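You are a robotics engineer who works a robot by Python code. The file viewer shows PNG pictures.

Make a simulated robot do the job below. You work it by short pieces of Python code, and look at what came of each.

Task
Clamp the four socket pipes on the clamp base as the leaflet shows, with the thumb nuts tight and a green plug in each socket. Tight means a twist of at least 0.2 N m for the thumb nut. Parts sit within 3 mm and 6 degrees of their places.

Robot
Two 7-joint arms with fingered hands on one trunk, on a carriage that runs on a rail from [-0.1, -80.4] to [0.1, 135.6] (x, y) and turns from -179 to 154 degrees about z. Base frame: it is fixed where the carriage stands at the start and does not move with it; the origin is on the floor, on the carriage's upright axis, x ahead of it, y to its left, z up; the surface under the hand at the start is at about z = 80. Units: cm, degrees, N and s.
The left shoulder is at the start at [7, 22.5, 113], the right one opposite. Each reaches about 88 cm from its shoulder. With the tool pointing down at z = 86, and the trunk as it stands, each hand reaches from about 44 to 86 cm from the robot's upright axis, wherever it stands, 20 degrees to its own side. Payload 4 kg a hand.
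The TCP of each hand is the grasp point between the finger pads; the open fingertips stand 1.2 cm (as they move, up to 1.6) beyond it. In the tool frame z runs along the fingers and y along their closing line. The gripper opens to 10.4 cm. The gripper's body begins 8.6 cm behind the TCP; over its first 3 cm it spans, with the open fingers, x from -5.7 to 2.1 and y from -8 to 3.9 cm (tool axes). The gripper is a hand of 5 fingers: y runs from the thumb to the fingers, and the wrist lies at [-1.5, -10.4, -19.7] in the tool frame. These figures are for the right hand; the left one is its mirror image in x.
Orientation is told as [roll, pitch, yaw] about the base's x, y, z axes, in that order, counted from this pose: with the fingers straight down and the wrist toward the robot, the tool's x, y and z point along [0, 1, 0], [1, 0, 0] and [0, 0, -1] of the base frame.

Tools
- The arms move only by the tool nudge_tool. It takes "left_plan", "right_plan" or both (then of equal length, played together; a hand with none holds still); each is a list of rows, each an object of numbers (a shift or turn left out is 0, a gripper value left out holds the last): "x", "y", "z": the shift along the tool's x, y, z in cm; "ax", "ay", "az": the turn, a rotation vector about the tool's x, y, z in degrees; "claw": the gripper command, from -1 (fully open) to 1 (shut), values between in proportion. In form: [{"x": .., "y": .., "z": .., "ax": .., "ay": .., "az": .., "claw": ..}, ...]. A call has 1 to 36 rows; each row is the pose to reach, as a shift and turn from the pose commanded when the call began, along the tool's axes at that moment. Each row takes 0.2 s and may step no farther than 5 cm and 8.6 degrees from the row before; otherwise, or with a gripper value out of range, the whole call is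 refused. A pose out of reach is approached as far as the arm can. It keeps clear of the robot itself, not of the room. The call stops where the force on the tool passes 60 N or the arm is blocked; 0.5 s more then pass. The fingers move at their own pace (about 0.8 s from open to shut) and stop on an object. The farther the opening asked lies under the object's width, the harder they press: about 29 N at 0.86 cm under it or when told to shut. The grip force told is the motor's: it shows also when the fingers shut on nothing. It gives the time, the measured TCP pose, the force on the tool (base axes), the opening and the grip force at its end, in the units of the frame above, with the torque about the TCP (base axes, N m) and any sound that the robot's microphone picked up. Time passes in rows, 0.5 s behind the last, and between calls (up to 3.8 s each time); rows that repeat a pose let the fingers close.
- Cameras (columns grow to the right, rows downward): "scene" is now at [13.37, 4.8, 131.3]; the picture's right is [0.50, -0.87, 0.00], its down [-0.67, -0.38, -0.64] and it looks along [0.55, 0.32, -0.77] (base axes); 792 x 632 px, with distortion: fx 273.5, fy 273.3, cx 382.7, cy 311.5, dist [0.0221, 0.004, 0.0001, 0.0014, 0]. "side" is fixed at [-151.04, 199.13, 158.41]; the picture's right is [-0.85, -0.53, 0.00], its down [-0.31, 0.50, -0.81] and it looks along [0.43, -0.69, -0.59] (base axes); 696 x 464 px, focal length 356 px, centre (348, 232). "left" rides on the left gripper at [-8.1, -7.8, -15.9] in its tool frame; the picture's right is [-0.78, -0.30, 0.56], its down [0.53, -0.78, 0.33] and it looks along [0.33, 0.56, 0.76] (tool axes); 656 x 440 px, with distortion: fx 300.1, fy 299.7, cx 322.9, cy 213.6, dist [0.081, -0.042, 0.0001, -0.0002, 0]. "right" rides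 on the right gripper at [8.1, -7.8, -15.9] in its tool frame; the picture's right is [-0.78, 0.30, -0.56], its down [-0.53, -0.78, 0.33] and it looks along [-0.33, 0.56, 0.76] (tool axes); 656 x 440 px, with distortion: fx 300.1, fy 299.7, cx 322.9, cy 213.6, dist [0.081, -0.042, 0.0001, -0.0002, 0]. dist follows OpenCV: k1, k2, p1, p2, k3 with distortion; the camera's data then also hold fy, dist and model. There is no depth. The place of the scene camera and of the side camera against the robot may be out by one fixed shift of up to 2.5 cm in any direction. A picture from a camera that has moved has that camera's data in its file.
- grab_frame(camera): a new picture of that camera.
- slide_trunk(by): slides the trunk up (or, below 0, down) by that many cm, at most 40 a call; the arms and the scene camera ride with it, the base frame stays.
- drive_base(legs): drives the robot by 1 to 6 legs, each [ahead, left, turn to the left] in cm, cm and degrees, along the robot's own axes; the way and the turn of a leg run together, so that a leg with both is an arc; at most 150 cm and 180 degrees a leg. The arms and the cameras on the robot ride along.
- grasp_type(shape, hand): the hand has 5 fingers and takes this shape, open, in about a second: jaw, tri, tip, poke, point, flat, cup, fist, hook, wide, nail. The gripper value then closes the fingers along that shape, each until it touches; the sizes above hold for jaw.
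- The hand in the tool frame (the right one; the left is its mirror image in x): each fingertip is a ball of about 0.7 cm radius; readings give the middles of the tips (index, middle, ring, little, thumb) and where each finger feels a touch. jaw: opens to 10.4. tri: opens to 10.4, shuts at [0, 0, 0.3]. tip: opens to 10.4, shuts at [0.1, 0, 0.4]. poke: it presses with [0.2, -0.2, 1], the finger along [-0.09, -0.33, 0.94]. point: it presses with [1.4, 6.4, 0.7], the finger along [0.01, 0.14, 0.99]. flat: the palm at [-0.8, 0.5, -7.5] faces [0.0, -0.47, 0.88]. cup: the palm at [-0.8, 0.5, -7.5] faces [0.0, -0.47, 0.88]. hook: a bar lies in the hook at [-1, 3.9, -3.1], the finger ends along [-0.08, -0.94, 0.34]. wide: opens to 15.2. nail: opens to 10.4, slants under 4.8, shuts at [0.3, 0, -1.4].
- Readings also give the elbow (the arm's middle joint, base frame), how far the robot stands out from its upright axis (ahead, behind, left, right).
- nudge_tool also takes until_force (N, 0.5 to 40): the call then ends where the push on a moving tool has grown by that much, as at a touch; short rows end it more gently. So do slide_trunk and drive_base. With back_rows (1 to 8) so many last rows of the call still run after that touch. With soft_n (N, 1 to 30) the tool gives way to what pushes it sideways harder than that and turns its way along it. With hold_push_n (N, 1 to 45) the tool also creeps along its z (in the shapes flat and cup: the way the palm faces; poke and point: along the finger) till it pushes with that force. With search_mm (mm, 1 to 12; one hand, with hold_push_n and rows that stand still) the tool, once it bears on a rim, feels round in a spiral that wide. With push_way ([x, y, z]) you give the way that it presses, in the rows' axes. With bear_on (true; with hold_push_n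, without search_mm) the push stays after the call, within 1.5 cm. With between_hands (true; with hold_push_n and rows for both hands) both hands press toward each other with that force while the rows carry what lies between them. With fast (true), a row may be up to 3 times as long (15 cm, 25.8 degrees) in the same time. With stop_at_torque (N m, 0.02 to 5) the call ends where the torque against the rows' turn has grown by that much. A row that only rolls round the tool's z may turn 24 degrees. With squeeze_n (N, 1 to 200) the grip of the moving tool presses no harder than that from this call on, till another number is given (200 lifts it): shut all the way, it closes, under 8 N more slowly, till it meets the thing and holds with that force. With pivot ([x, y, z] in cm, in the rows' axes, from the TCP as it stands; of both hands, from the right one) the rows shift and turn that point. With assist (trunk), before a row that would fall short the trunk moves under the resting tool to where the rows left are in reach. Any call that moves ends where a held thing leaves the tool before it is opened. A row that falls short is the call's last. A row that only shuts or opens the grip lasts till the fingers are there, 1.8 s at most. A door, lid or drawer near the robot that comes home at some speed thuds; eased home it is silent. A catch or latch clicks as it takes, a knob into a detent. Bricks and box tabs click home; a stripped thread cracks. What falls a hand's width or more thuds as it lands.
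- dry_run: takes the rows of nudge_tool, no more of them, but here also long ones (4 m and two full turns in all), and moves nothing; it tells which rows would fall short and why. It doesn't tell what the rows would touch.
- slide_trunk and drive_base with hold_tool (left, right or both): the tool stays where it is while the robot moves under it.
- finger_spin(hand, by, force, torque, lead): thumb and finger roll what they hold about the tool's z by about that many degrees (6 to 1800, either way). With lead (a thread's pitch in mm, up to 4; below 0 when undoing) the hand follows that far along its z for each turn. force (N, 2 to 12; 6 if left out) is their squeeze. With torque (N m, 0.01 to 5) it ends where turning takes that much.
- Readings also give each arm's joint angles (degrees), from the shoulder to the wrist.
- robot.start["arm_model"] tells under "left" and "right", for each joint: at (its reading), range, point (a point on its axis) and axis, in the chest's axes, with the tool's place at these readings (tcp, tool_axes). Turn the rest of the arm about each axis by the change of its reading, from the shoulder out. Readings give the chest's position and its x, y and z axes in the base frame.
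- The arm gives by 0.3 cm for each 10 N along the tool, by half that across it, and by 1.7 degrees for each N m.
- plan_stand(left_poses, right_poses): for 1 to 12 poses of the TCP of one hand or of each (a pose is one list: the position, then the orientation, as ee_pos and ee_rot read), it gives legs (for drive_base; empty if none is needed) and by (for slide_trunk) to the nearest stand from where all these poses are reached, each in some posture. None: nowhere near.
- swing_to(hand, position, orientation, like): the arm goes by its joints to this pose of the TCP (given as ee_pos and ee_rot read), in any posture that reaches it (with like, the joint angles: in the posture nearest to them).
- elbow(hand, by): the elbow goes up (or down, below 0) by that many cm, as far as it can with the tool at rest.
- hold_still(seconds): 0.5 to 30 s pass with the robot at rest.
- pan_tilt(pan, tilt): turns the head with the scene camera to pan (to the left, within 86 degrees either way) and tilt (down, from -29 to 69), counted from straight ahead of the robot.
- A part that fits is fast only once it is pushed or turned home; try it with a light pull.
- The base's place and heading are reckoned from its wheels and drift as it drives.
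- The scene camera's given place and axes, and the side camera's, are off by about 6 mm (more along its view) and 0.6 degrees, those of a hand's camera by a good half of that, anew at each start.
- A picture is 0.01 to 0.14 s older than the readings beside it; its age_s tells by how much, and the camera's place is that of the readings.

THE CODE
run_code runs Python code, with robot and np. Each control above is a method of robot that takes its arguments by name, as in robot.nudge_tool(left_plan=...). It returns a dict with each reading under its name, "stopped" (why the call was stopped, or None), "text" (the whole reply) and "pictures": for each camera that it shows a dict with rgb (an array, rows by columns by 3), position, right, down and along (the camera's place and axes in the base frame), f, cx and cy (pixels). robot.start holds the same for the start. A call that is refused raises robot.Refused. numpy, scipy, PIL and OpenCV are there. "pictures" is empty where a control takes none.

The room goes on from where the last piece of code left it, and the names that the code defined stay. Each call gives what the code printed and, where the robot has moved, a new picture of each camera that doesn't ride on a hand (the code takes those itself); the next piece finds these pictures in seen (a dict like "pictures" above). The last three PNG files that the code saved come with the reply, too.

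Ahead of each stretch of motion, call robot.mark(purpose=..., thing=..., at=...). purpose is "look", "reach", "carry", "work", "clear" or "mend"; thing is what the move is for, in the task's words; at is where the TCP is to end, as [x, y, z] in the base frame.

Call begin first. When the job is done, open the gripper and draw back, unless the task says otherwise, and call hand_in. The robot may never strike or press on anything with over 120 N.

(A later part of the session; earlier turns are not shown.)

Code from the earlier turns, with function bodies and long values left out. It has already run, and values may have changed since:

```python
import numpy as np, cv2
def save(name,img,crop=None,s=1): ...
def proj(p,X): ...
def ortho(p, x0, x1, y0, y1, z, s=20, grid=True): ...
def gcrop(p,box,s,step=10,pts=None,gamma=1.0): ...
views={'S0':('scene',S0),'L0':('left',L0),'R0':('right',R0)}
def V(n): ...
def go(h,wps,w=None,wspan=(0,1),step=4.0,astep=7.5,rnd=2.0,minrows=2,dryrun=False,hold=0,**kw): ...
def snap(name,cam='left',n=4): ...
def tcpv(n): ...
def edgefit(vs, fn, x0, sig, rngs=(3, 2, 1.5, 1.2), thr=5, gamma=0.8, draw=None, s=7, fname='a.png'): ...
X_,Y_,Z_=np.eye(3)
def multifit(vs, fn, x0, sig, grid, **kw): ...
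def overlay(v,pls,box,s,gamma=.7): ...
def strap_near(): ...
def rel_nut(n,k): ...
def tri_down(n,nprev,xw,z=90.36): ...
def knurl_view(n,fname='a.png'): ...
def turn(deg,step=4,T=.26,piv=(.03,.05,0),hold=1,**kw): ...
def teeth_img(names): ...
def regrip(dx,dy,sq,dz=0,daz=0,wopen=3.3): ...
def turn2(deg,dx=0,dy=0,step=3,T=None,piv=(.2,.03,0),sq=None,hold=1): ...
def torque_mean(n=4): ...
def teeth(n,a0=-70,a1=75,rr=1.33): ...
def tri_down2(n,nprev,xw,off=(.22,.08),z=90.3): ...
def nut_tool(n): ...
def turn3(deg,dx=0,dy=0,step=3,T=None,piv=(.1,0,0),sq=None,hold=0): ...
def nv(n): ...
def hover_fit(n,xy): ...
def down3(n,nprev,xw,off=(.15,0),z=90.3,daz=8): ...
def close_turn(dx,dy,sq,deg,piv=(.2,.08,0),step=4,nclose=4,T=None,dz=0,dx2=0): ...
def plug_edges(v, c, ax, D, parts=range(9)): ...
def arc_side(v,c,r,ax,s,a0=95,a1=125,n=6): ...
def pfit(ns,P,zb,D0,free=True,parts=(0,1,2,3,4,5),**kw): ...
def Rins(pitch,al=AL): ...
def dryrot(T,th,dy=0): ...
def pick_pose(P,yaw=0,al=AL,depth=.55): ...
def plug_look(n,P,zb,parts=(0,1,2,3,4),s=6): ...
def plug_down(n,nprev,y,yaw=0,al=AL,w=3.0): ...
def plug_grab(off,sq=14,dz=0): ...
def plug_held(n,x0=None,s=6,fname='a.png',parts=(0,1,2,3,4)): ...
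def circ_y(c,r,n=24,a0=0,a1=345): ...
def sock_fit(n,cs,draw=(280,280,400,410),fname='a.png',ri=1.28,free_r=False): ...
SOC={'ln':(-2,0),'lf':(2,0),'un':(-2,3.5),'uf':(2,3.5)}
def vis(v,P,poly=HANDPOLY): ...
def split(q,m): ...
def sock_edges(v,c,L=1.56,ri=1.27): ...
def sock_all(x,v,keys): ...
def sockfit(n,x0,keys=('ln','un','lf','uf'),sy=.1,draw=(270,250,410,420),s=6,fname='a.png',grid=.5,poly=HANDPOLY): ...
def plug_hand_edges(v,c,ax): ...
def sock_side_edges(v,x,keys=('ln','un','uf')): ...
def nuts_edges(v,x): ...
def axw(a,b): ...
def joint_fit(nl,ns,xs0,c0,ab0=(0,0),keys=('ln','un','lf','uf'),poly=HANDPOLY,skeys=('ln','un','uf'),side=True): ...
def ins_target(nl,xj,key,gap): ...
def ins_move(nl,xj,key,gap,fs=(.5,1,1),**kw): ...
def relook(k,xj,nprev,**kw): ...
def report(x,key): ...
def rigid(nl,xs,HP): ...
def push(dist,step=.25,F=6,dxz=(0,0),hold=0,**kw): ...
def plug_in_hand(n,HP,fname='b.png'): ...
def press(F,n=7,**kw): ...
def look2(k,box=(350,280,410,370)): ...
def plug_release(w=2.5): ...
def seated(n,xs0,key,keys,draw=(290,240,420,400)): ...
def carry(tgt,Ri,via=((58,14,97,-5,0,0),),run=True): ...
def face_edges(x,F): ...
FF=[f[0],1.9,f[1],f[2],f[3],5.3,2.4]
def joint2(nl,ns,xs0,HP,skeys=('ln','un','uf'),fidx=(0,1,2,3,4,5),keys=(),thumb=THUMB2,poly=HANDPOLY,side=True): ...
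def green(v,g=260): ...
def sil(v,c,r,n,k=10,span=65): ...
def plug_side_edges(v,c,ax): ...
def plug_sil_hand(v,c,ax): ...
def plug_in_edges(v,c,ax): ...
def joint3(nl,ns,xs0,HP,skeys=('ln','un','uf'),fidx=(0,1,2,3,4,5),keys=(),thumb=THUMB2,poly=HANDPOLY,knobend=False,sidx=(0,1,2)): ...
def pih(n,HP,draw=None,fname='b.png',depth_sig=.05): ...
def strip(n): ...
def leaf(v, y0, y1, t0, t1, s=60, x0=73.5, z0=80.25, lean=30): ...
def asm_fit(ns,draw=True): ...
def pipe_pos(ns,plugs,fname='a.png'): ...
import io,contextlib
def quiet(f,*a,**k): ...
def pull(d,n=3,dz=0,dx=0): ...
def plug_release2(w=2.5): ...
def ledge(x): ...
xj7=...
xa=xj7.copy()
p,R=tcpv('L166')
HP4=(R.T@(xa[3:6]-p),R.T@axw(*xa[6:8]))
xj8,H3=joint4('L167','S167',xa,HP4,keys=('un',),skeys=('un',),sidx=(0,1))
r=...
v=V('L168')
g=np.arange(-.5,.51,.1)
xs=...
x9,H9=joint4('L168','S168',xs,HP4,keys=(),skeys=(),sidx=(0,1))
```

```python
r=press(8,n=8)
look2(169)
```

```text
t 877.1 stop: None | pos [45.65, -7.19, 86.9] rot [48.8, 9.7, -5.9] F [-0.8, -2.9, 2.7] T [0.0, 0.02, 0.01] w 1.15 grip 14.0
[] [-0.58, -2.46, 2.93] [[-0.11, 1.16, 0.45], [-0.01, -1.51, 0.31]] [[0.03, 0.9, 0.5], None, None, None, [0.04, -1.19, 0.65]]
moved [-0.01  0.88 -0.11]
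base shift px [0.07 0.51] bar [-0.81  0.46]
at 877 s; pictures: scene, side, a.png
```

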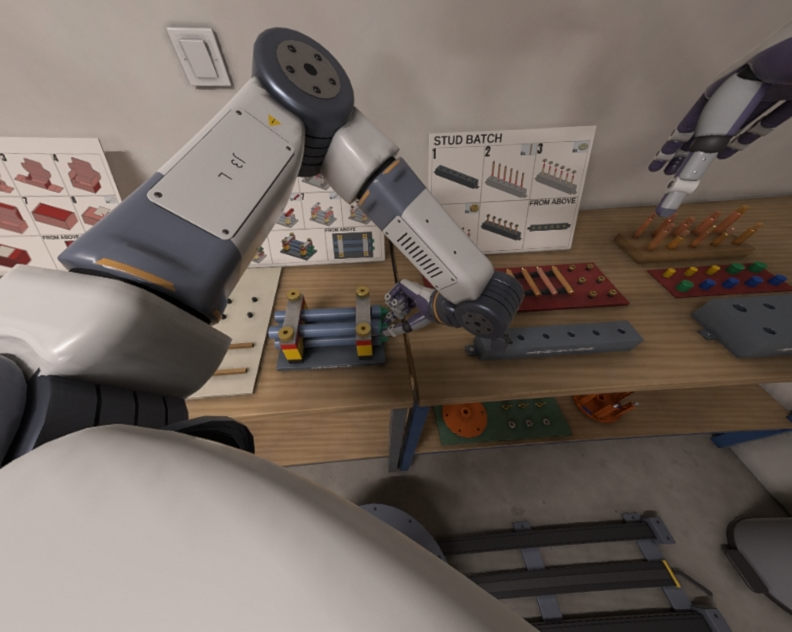

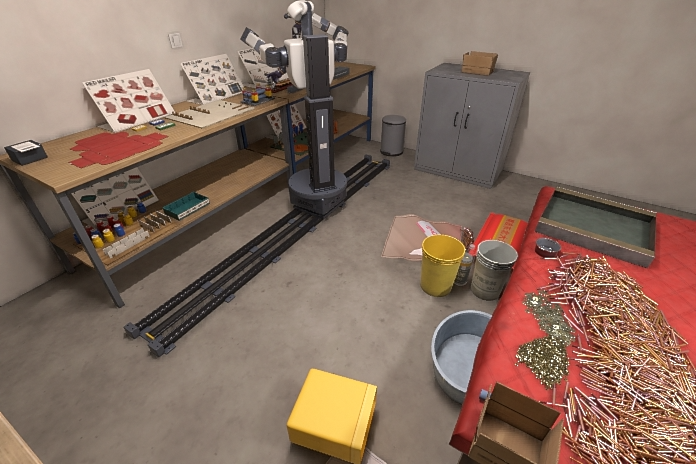

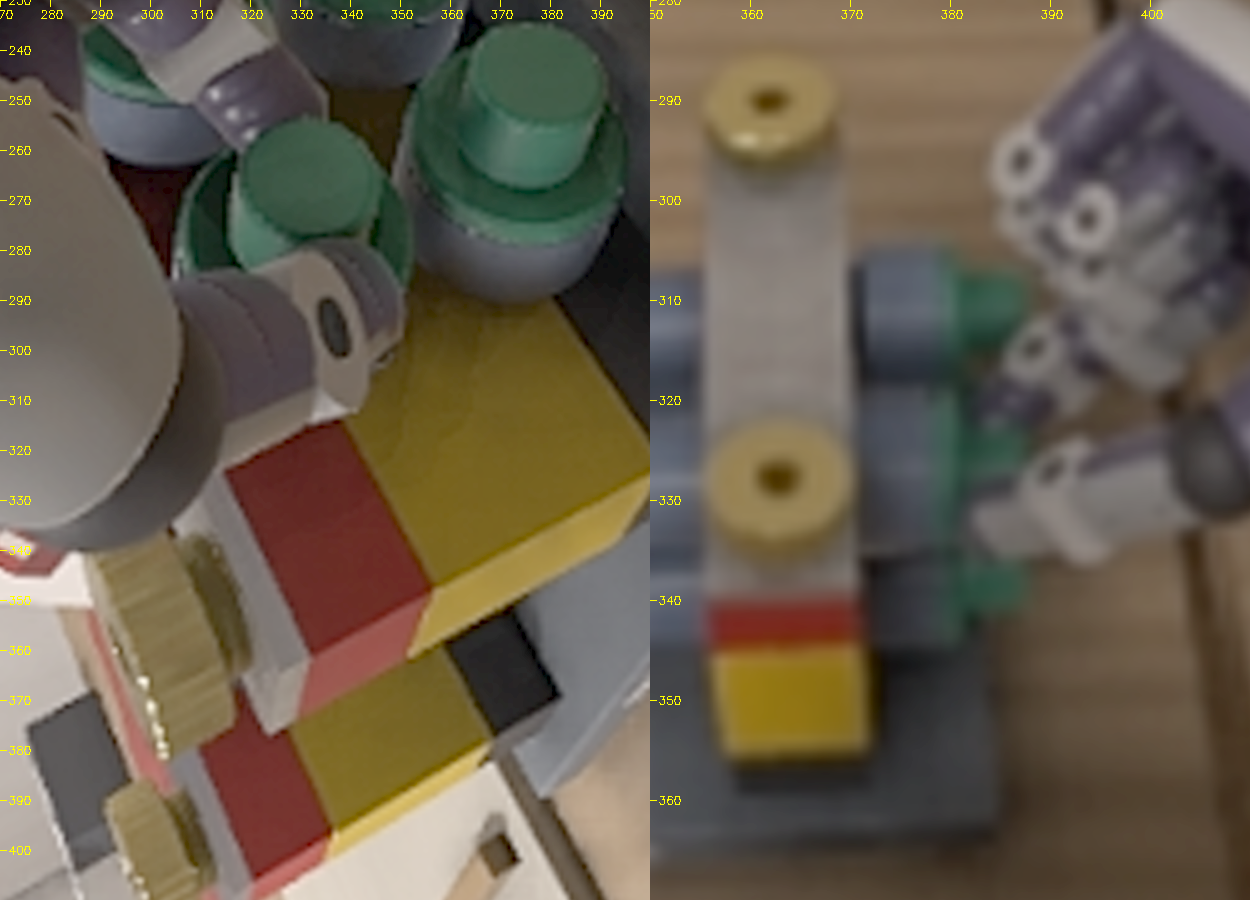

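```python
r=press(8,n=5)
look2(170)
```

```text
t 878.2 stop: None | pos [45.8, -7.14, 86.97] rot [48.6, 9.8, -5.7] F [-0.1, -8.6, 2.3] T [0.0, 0.06, 0.08] w 1.15 grip 13.6
['heard: snap'] [-0.2, -4.89, 3.42] [[-0.11, 1.16, 0.45], [-0.17, -1.52, 0.24]] [[-0.06, 0.96, 0.52], None, None, None, [0.18, -1.42, 0.62]]
moved [-0.   -0.01  0.31]
base shift px [-0.33  0.55] bar [-0.69  0.31]
at 878 s; pictures: scene, side, a.png
```

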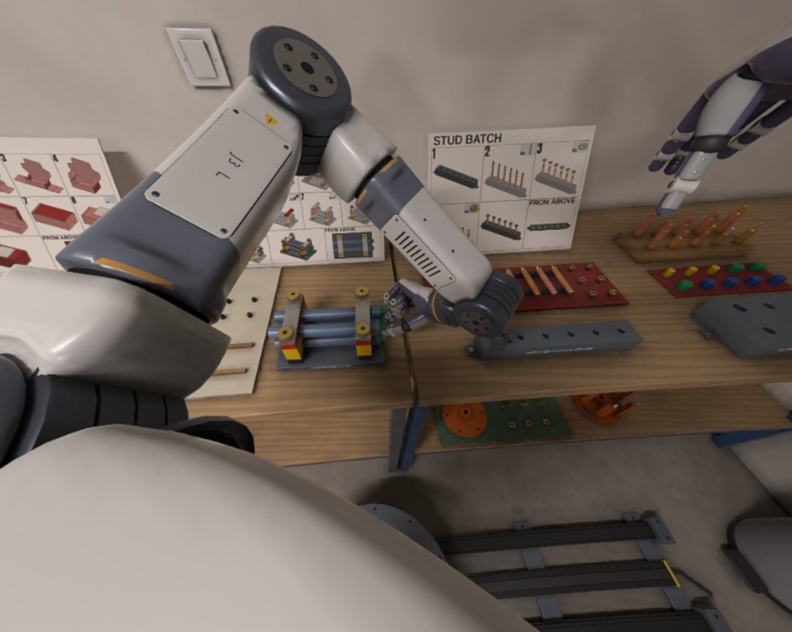

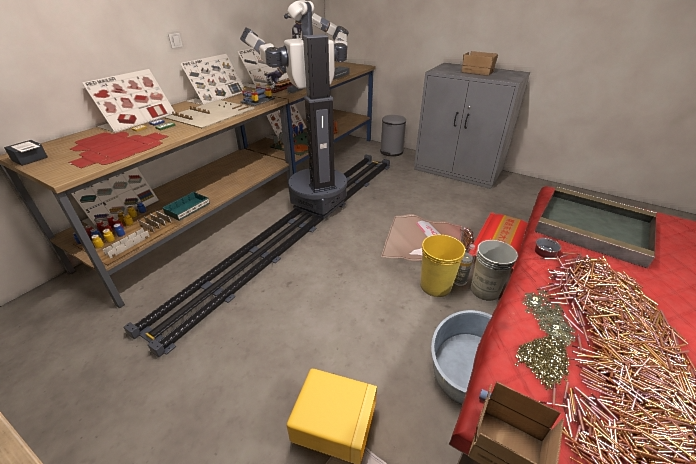

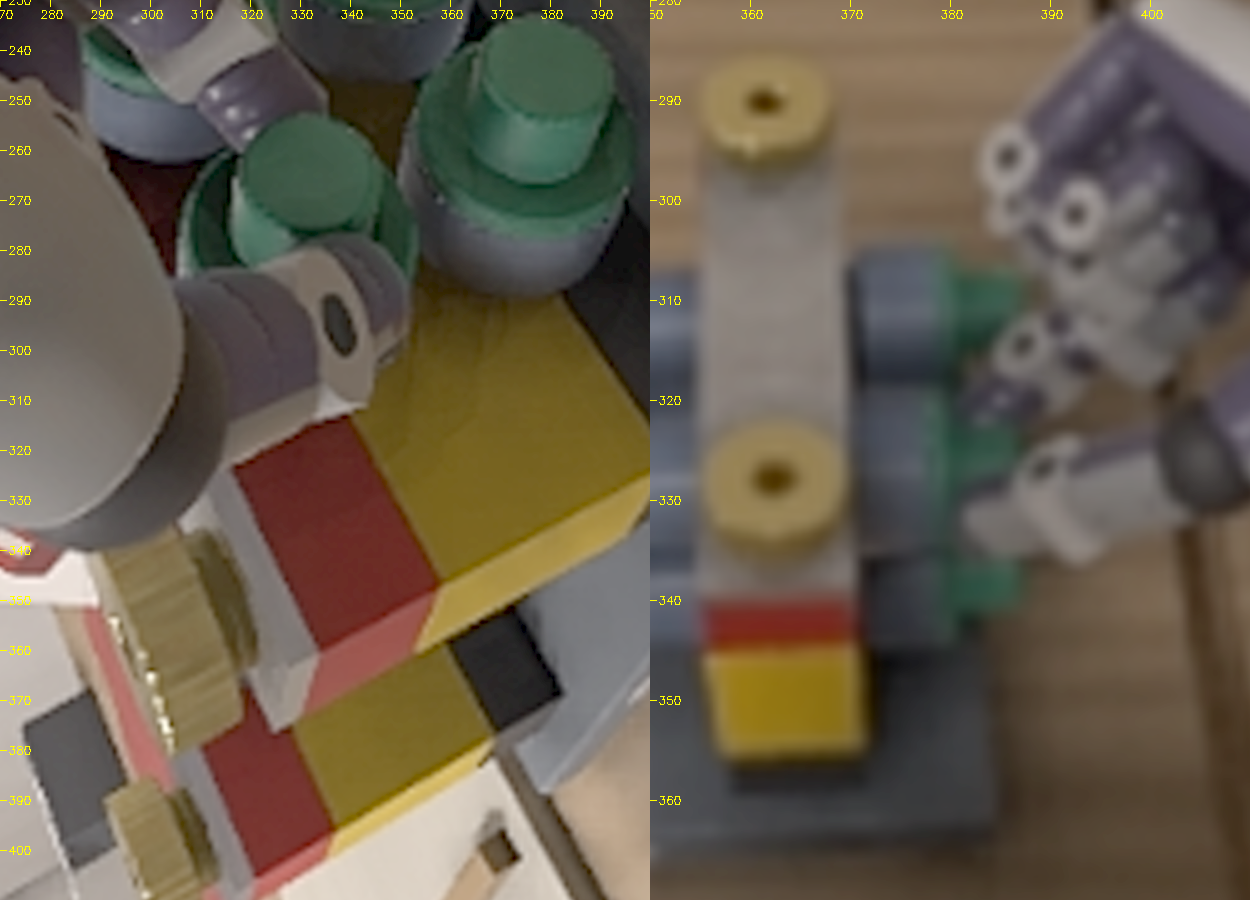

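```python
robot.mark(purpose='work',thing='socket pipe (upper near)',at=[45.7,-7.4,87.0])
r=pull(.68,n=3,dz=.08)
snap('S171','scene',12); quiet(pipe_pos,'S171',('uf',))
```

```text
t 879.3 stop: None | pos [45.78, -7.34, 87.09] rot [48.8, 9.7, -5.8] F [0.9, 0.8, 0.1] T [-0.01, 0.0, 0.09] w 1.14 grip 13.9
[] [[-0.01, 0.77, 0.35], None, None, None, [0.19, -1.26, 0.69]]
['un tail off 0.06', 'uf tail off -0.06', 'uf knob off 0.01']
at 879 s; pictures: scene, side, a.png
```

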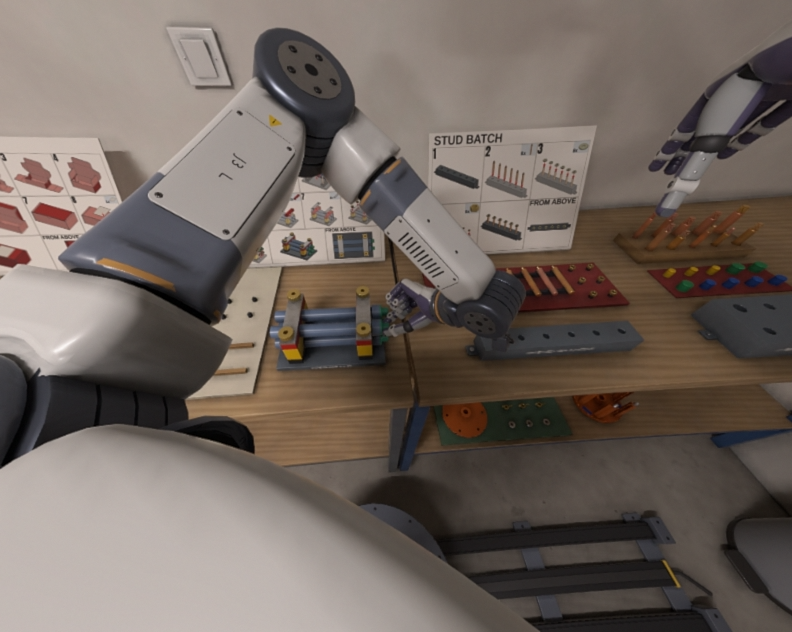

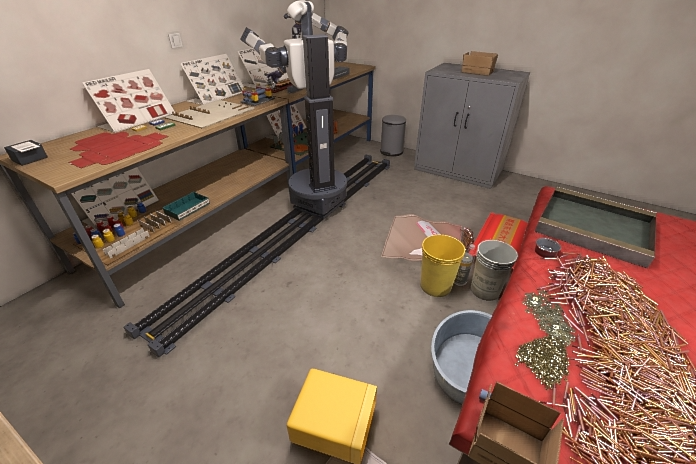

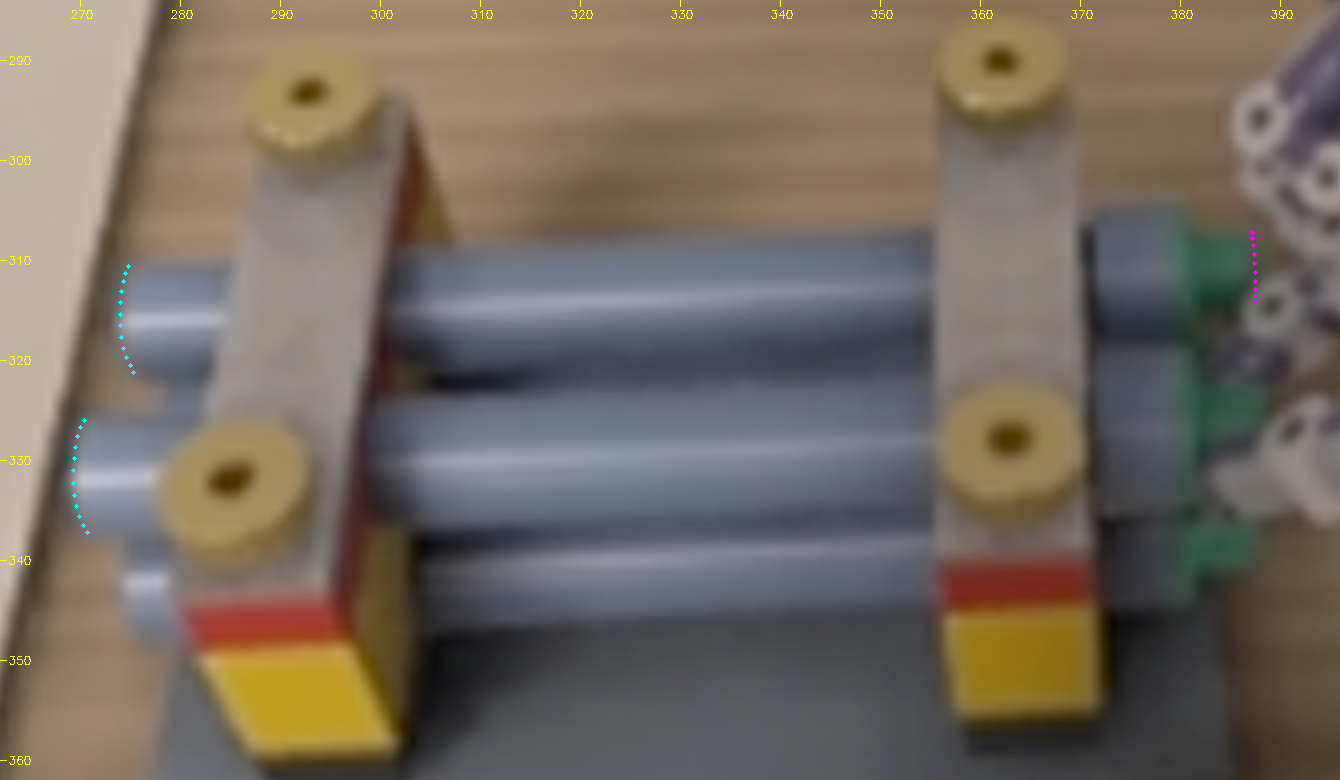

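```python
def low_tails(ns,draw=False):
    b=io.StringIO()
    with contextlib.redirect_stdout(b):
        s,o,Rz=asm_fit(ns); T=lambda q:o+Rz@np.array(q); ay=Rz@Y_; out={};pts=[]
        for k,(v0,v1) in(('ln',(340.3,346)),('lf',(322.8,325.6))):
            dx=SOC[k][0]*1.97/2; dv=proj(s,T([0,13.95,0]))[0][1]-proj(V('S171'),[47.95,11.1,90.55])[0][1]*0
            arcf=lambda t:sil(s,T([dx,17.91+t[0],-7.02]),1.24,ay,60,85)
            ref=proj(s,T([-4.8,13.95,0]))[0][1]-332.3
            U=proj(s,arcf([0.])); m=np.where((U[:,1]>v0+ref)&(U[:,1]<v1+ref))[0]
            fn=lambda t:[[arcf(t)[m]]]
            t=edgefit([s],fn,[0.1],[.5],rngs=(2,1.5,1.2),thr=1.5); out[k]=round(t[0],2); pts+=fn(t)[0]
    if draw: save('a.png',overlay(s,[pts],(262,304,302,354),18))
    return out
for n in('S144','S145','S146','S149','S152','S155','S158','S159','S163','S166','S167','S171'): print(n,low_tails(n,n=='S171'))
```

```text
S144 {'ln': np.float64(0.02), 'lf': np.float64(0.01)}
S145 {'ln': np.float64(0.04), 'lf': np.float64(0.04)}
S146 {'ln': np.float64(0.0), 'lf': np.float64(0.07)}
S149 {'ln': np.float64(-0.02), 'lf': np.float64(0.13)}
S152 {'ln': np.float64(0.0), 'lf': np.float64(0.15)}
S155 {'ln': np.float64(0.19), 'lf': np.float64(0.12)}
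S158 {'ln': np.float64(0.18), 'lf': np.float64(0.12)}
S159 {'ln': np.float64(0.21), 'lf': np.float64(0.16)}
S163 {'ln': np.float64(0.2), 'lf': np.float64(0.14)}
S166 {'ln': np.float64(0.17), 'lf': np.float64(0.13)}
S167 {'ln': np.float64(0.18), 'lf': np.float64(0.15)}
S171 {'ln': np.float64(0.18), 'lf': np.float64(0.14)}
at 879 s; pictures: a.png
```

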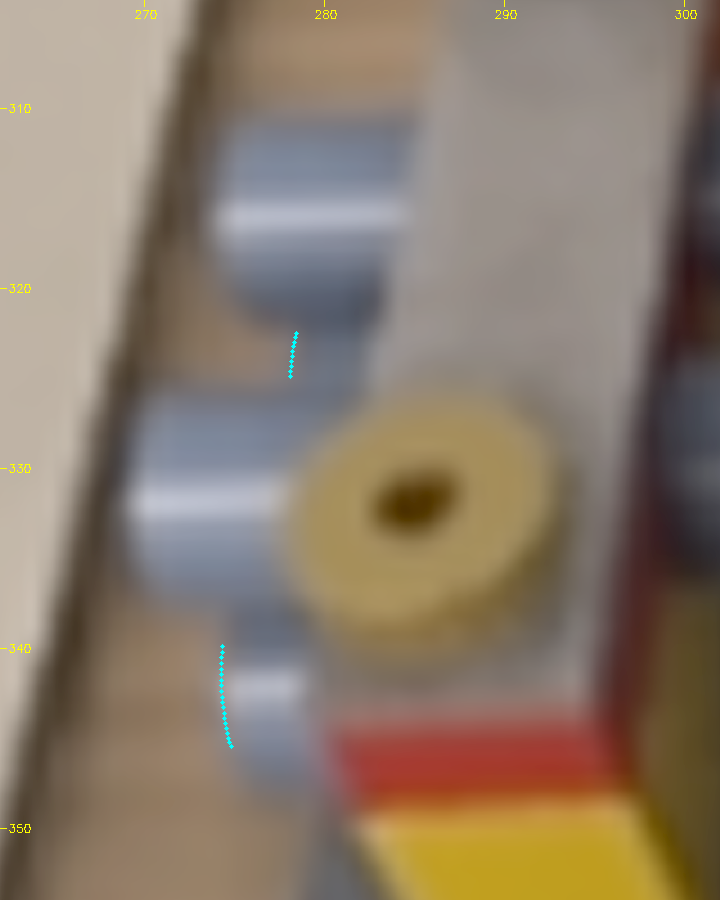

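```python
robot.mark(purpose='clear',thing='green plug',at=[45.7,-10.6,91.1])
r=plug_release2(2.3)
snap('S172','scene',12); snap('L172',n=8); quiet(pipe_pos,'S172',('ln','uf','un')); print(low_tails('S172'))
save('b.png',gcrop(V('L172'),(290,190,490,400),5,gamma=.55))
```

```text
t 881.8 stop: None | pos [45.7, -10.6, 90.88] rot [48.7, 9.6, -5.9] F [0.4, -0.8, -0.7] T [0.02, 0.01, 0.03] w 2.14 grip 0.1
[]
['ln knob off 0.15', 'un tail off 0.02', 'un knob off -0.03', 'uf tail off -0.09', 'uf knob off -0.10']
{'ln': np.float64(0.17), 'lf': np.float64(0.11)}
at 882 s; pictures: scene, side, a.png, b.png
```

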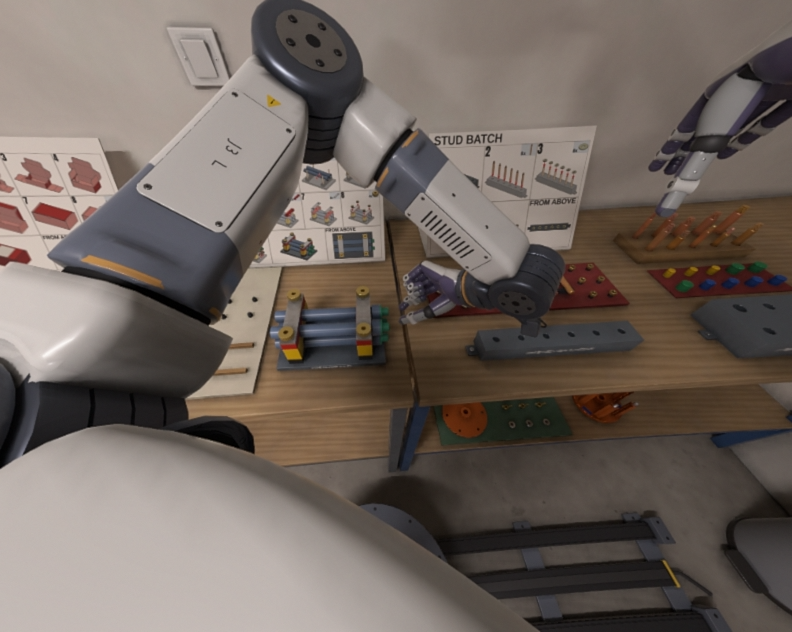

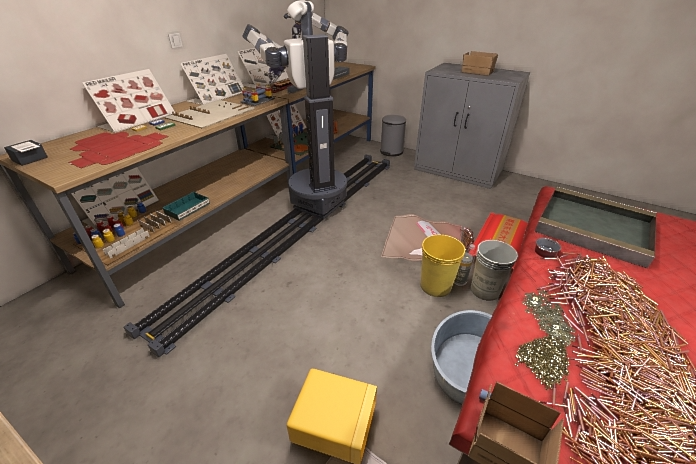

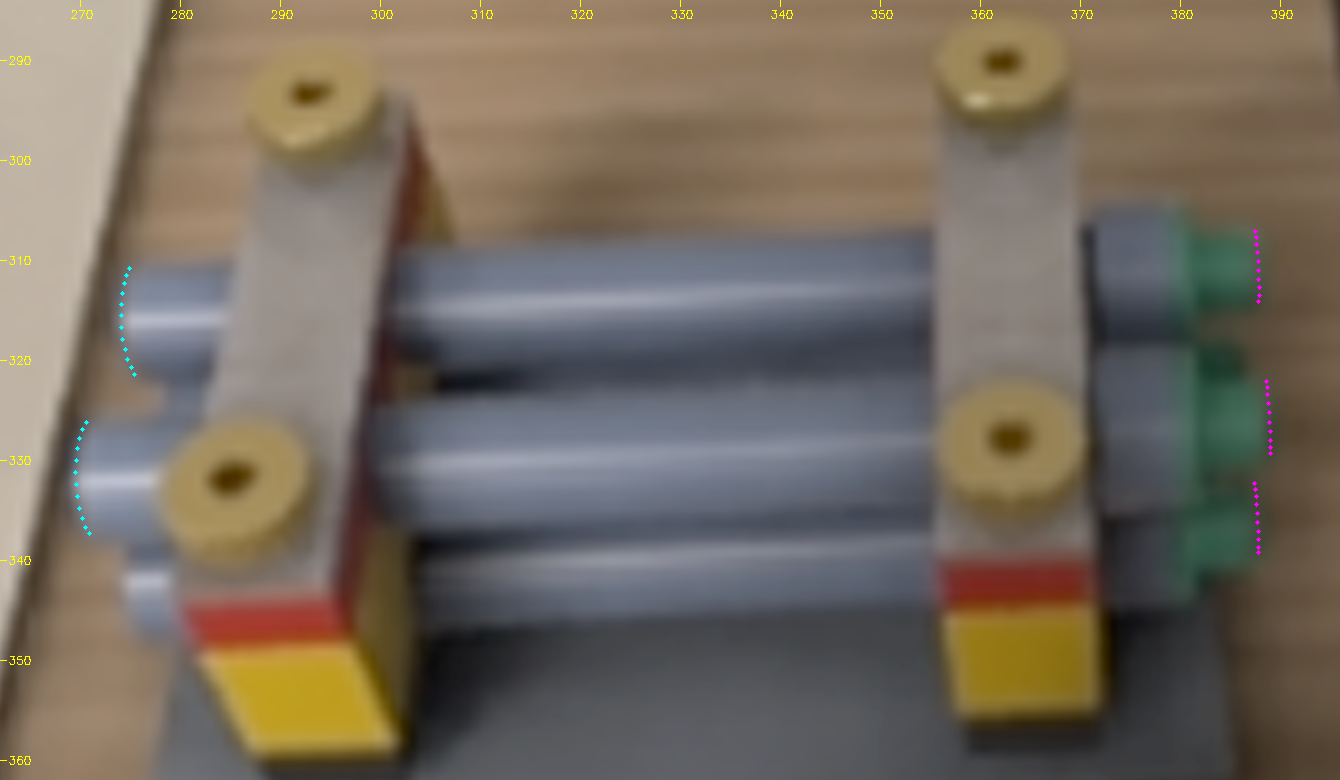

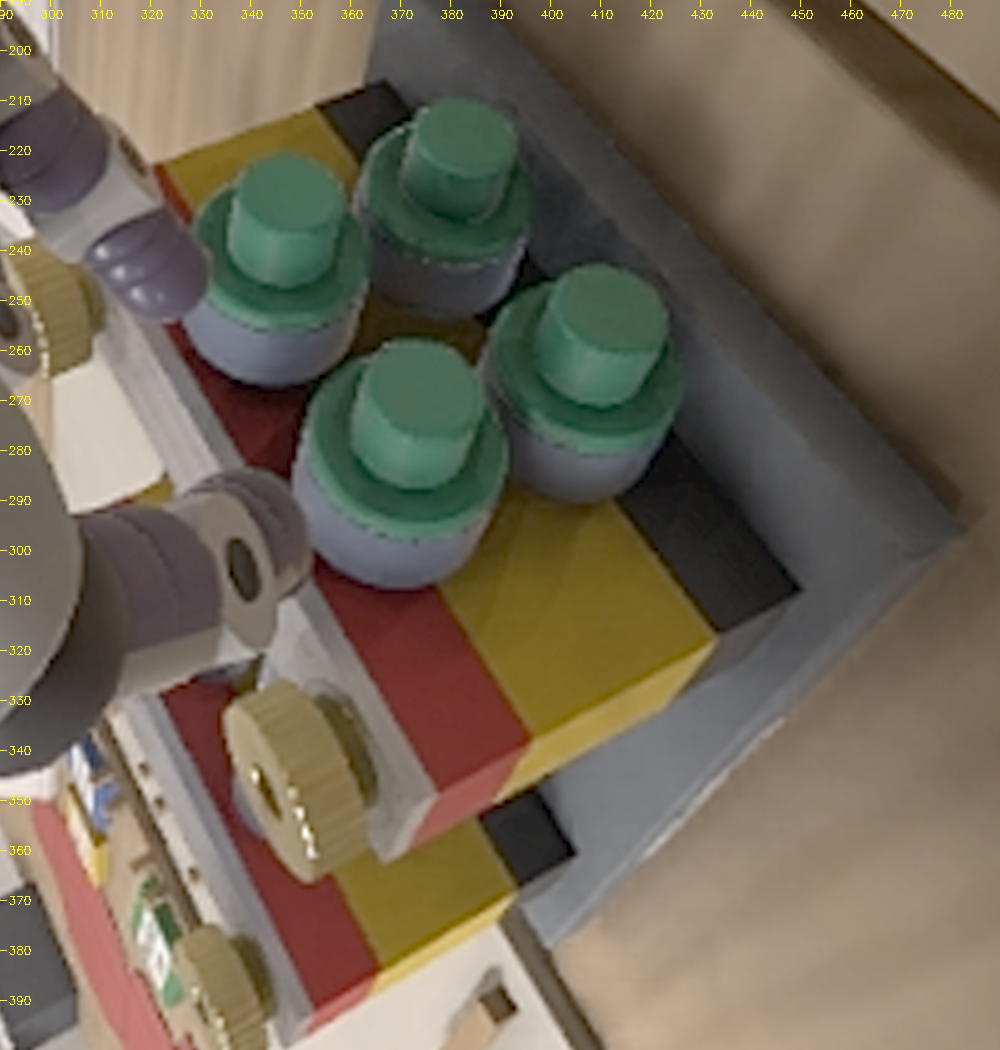

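```python
robot.mark(purpose='clear',thing='clamp base',at=[50,4,111])
W=[[46.5,-10.5,97,40,8,-6],[50,4,111,0,0,-15]]
go('left',W,rnd=4,dryrun=True)
r=go('left',W,w=10.4,wspan=(.25,.9),rnd=4,hold=1)
s=snap('S173','scene',10); l=snap('L173',n=6)
quiet(pipe_pos,'S173',('ln','uf','un')); print(low_tails('S173'))
save('b.png',l['rgb'],s=1.5)
first=[n for n in views if views[n][0]=='scene'][0]; print(first)
save('c.png',np.vstack([ortho(V(first),28,90,-45,75,80.6,9),ortho(s,28,90,-45,75,80.6,9)]))
```

```text
9 rows every row is in reach
left fingertips at the last pose, as now bent (base frame): [[51.9, 3.3, 110.5], [50.0, 4.8, 115.7], [50.1, 6.4, 116.5], [50.3, 7.6, 117.1], [48.3, 4.3, 110.6]]
t 884.1 stop: None | pos [49.91, 3.81, 110.98] rot [0.0, -0.3, -14.8] F [-0.6, 0.4, 0.0] T [-0.03, 0.02, 0.02] w 9.8 grip 0.0
['ln knob off 0.14', 'un tail off 0.03', 'un knob off -0.08', 'uf tail off -0.09', 'uf knob off -0.14']
{'ln': np.float64(0.16), 'lf': np.float64(0.09)}
S0
at 884 s; pictures: scene, side, a.png, b.png, c.png
```

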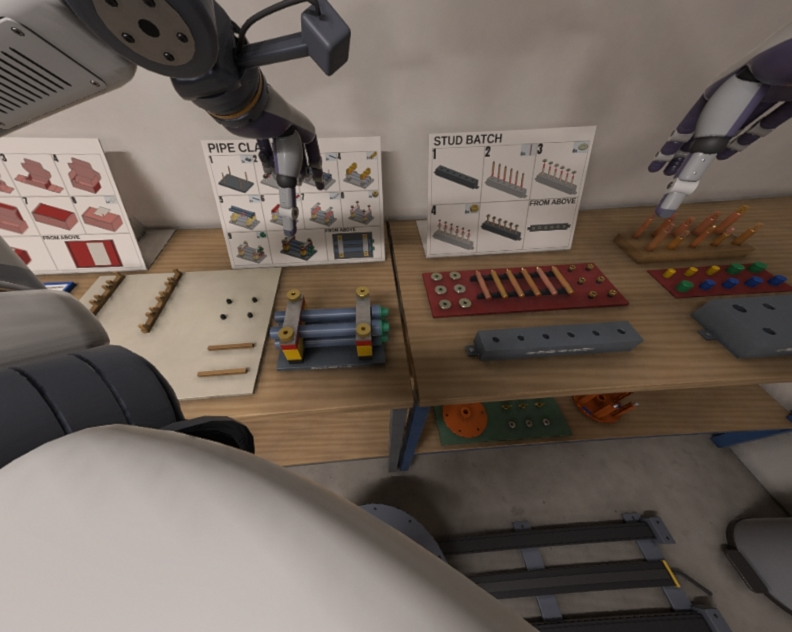

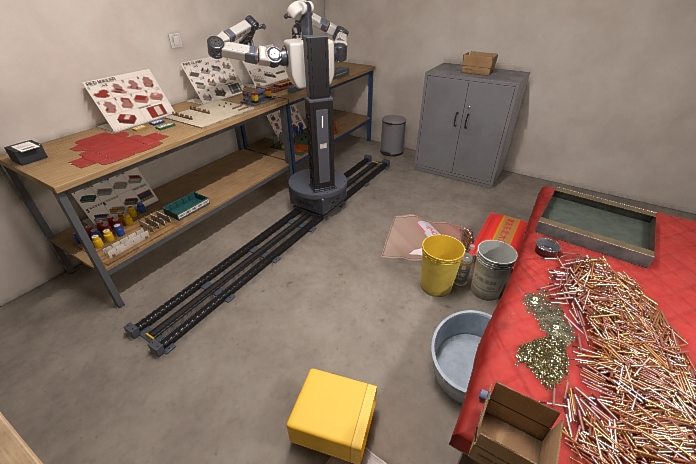

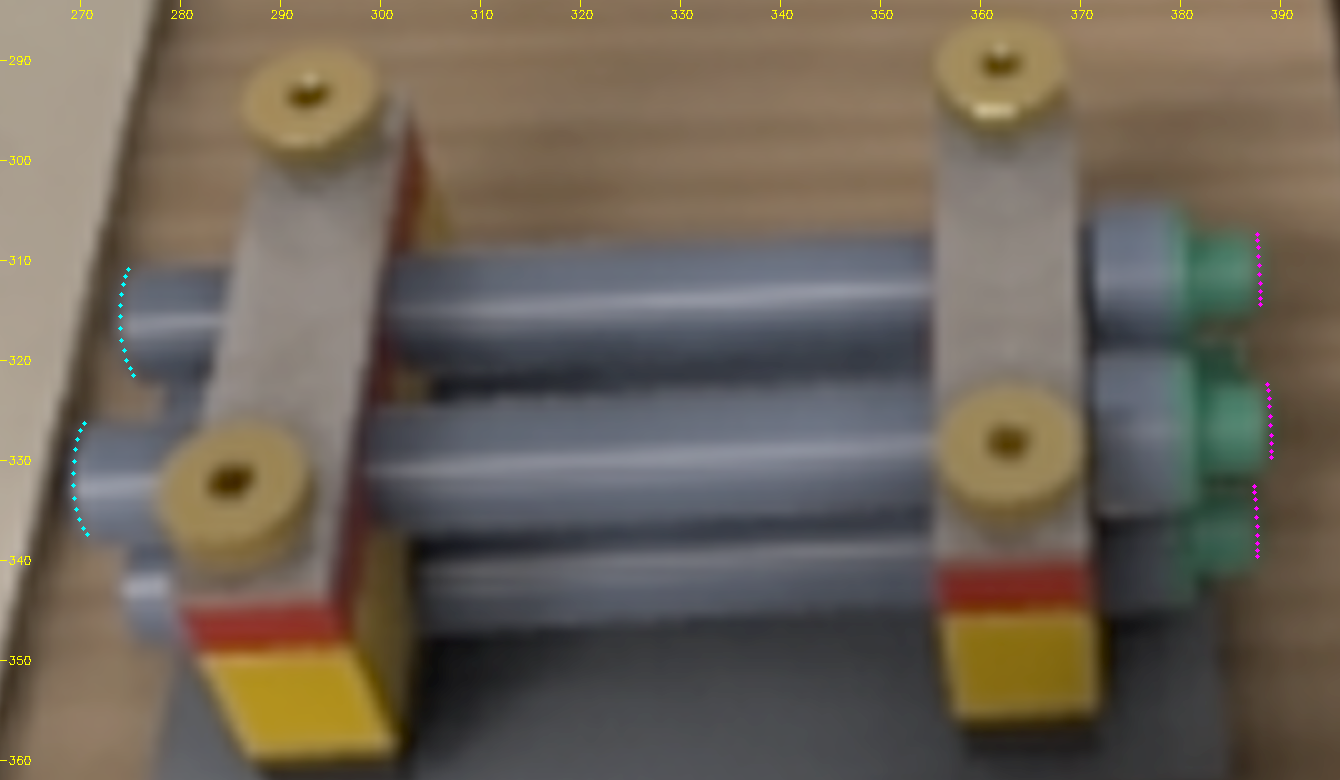

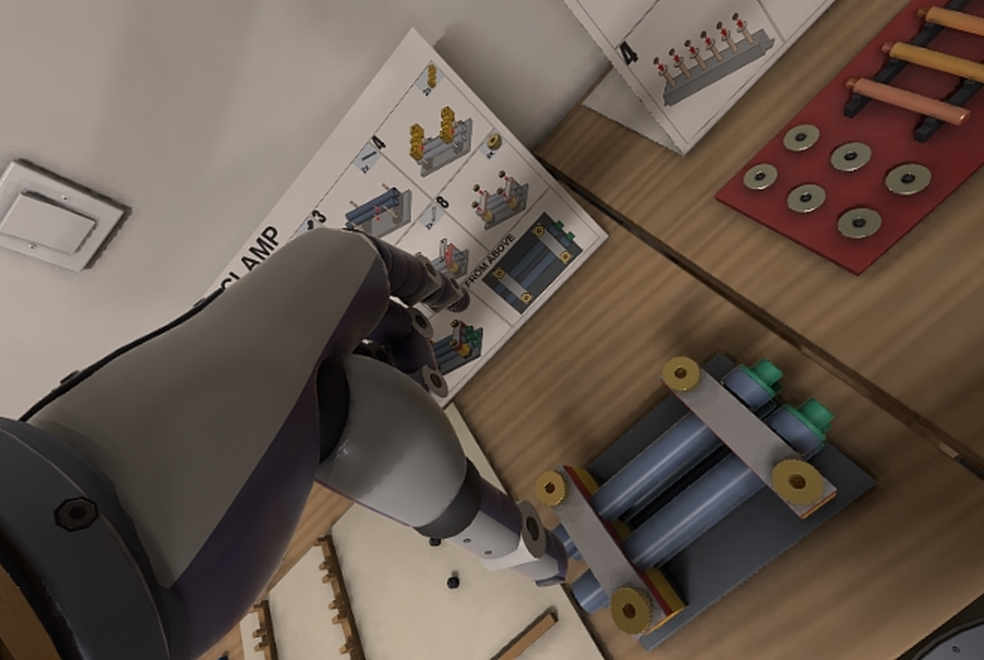

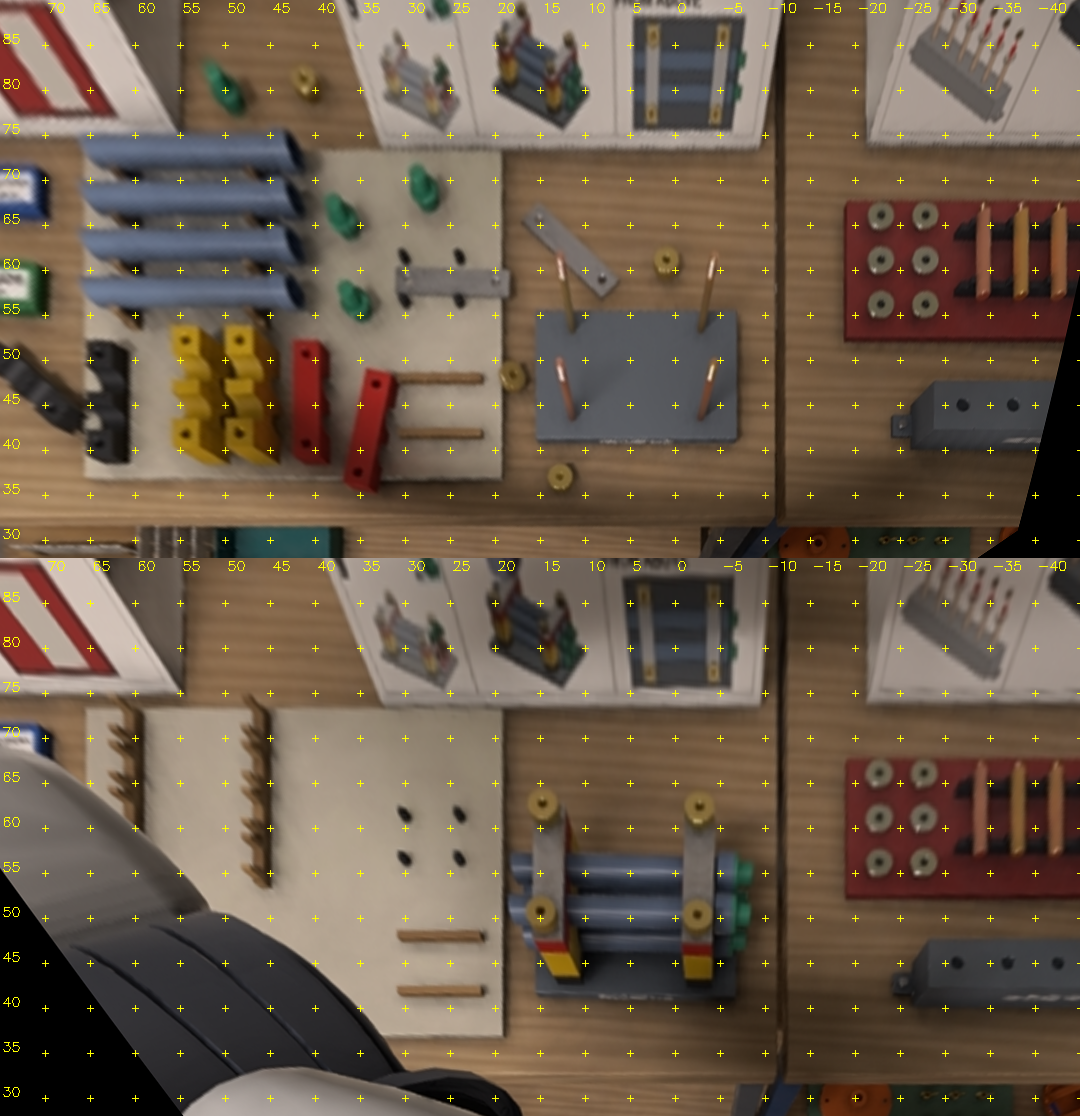

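Request:
hand_in()

```text
Handed in.
```

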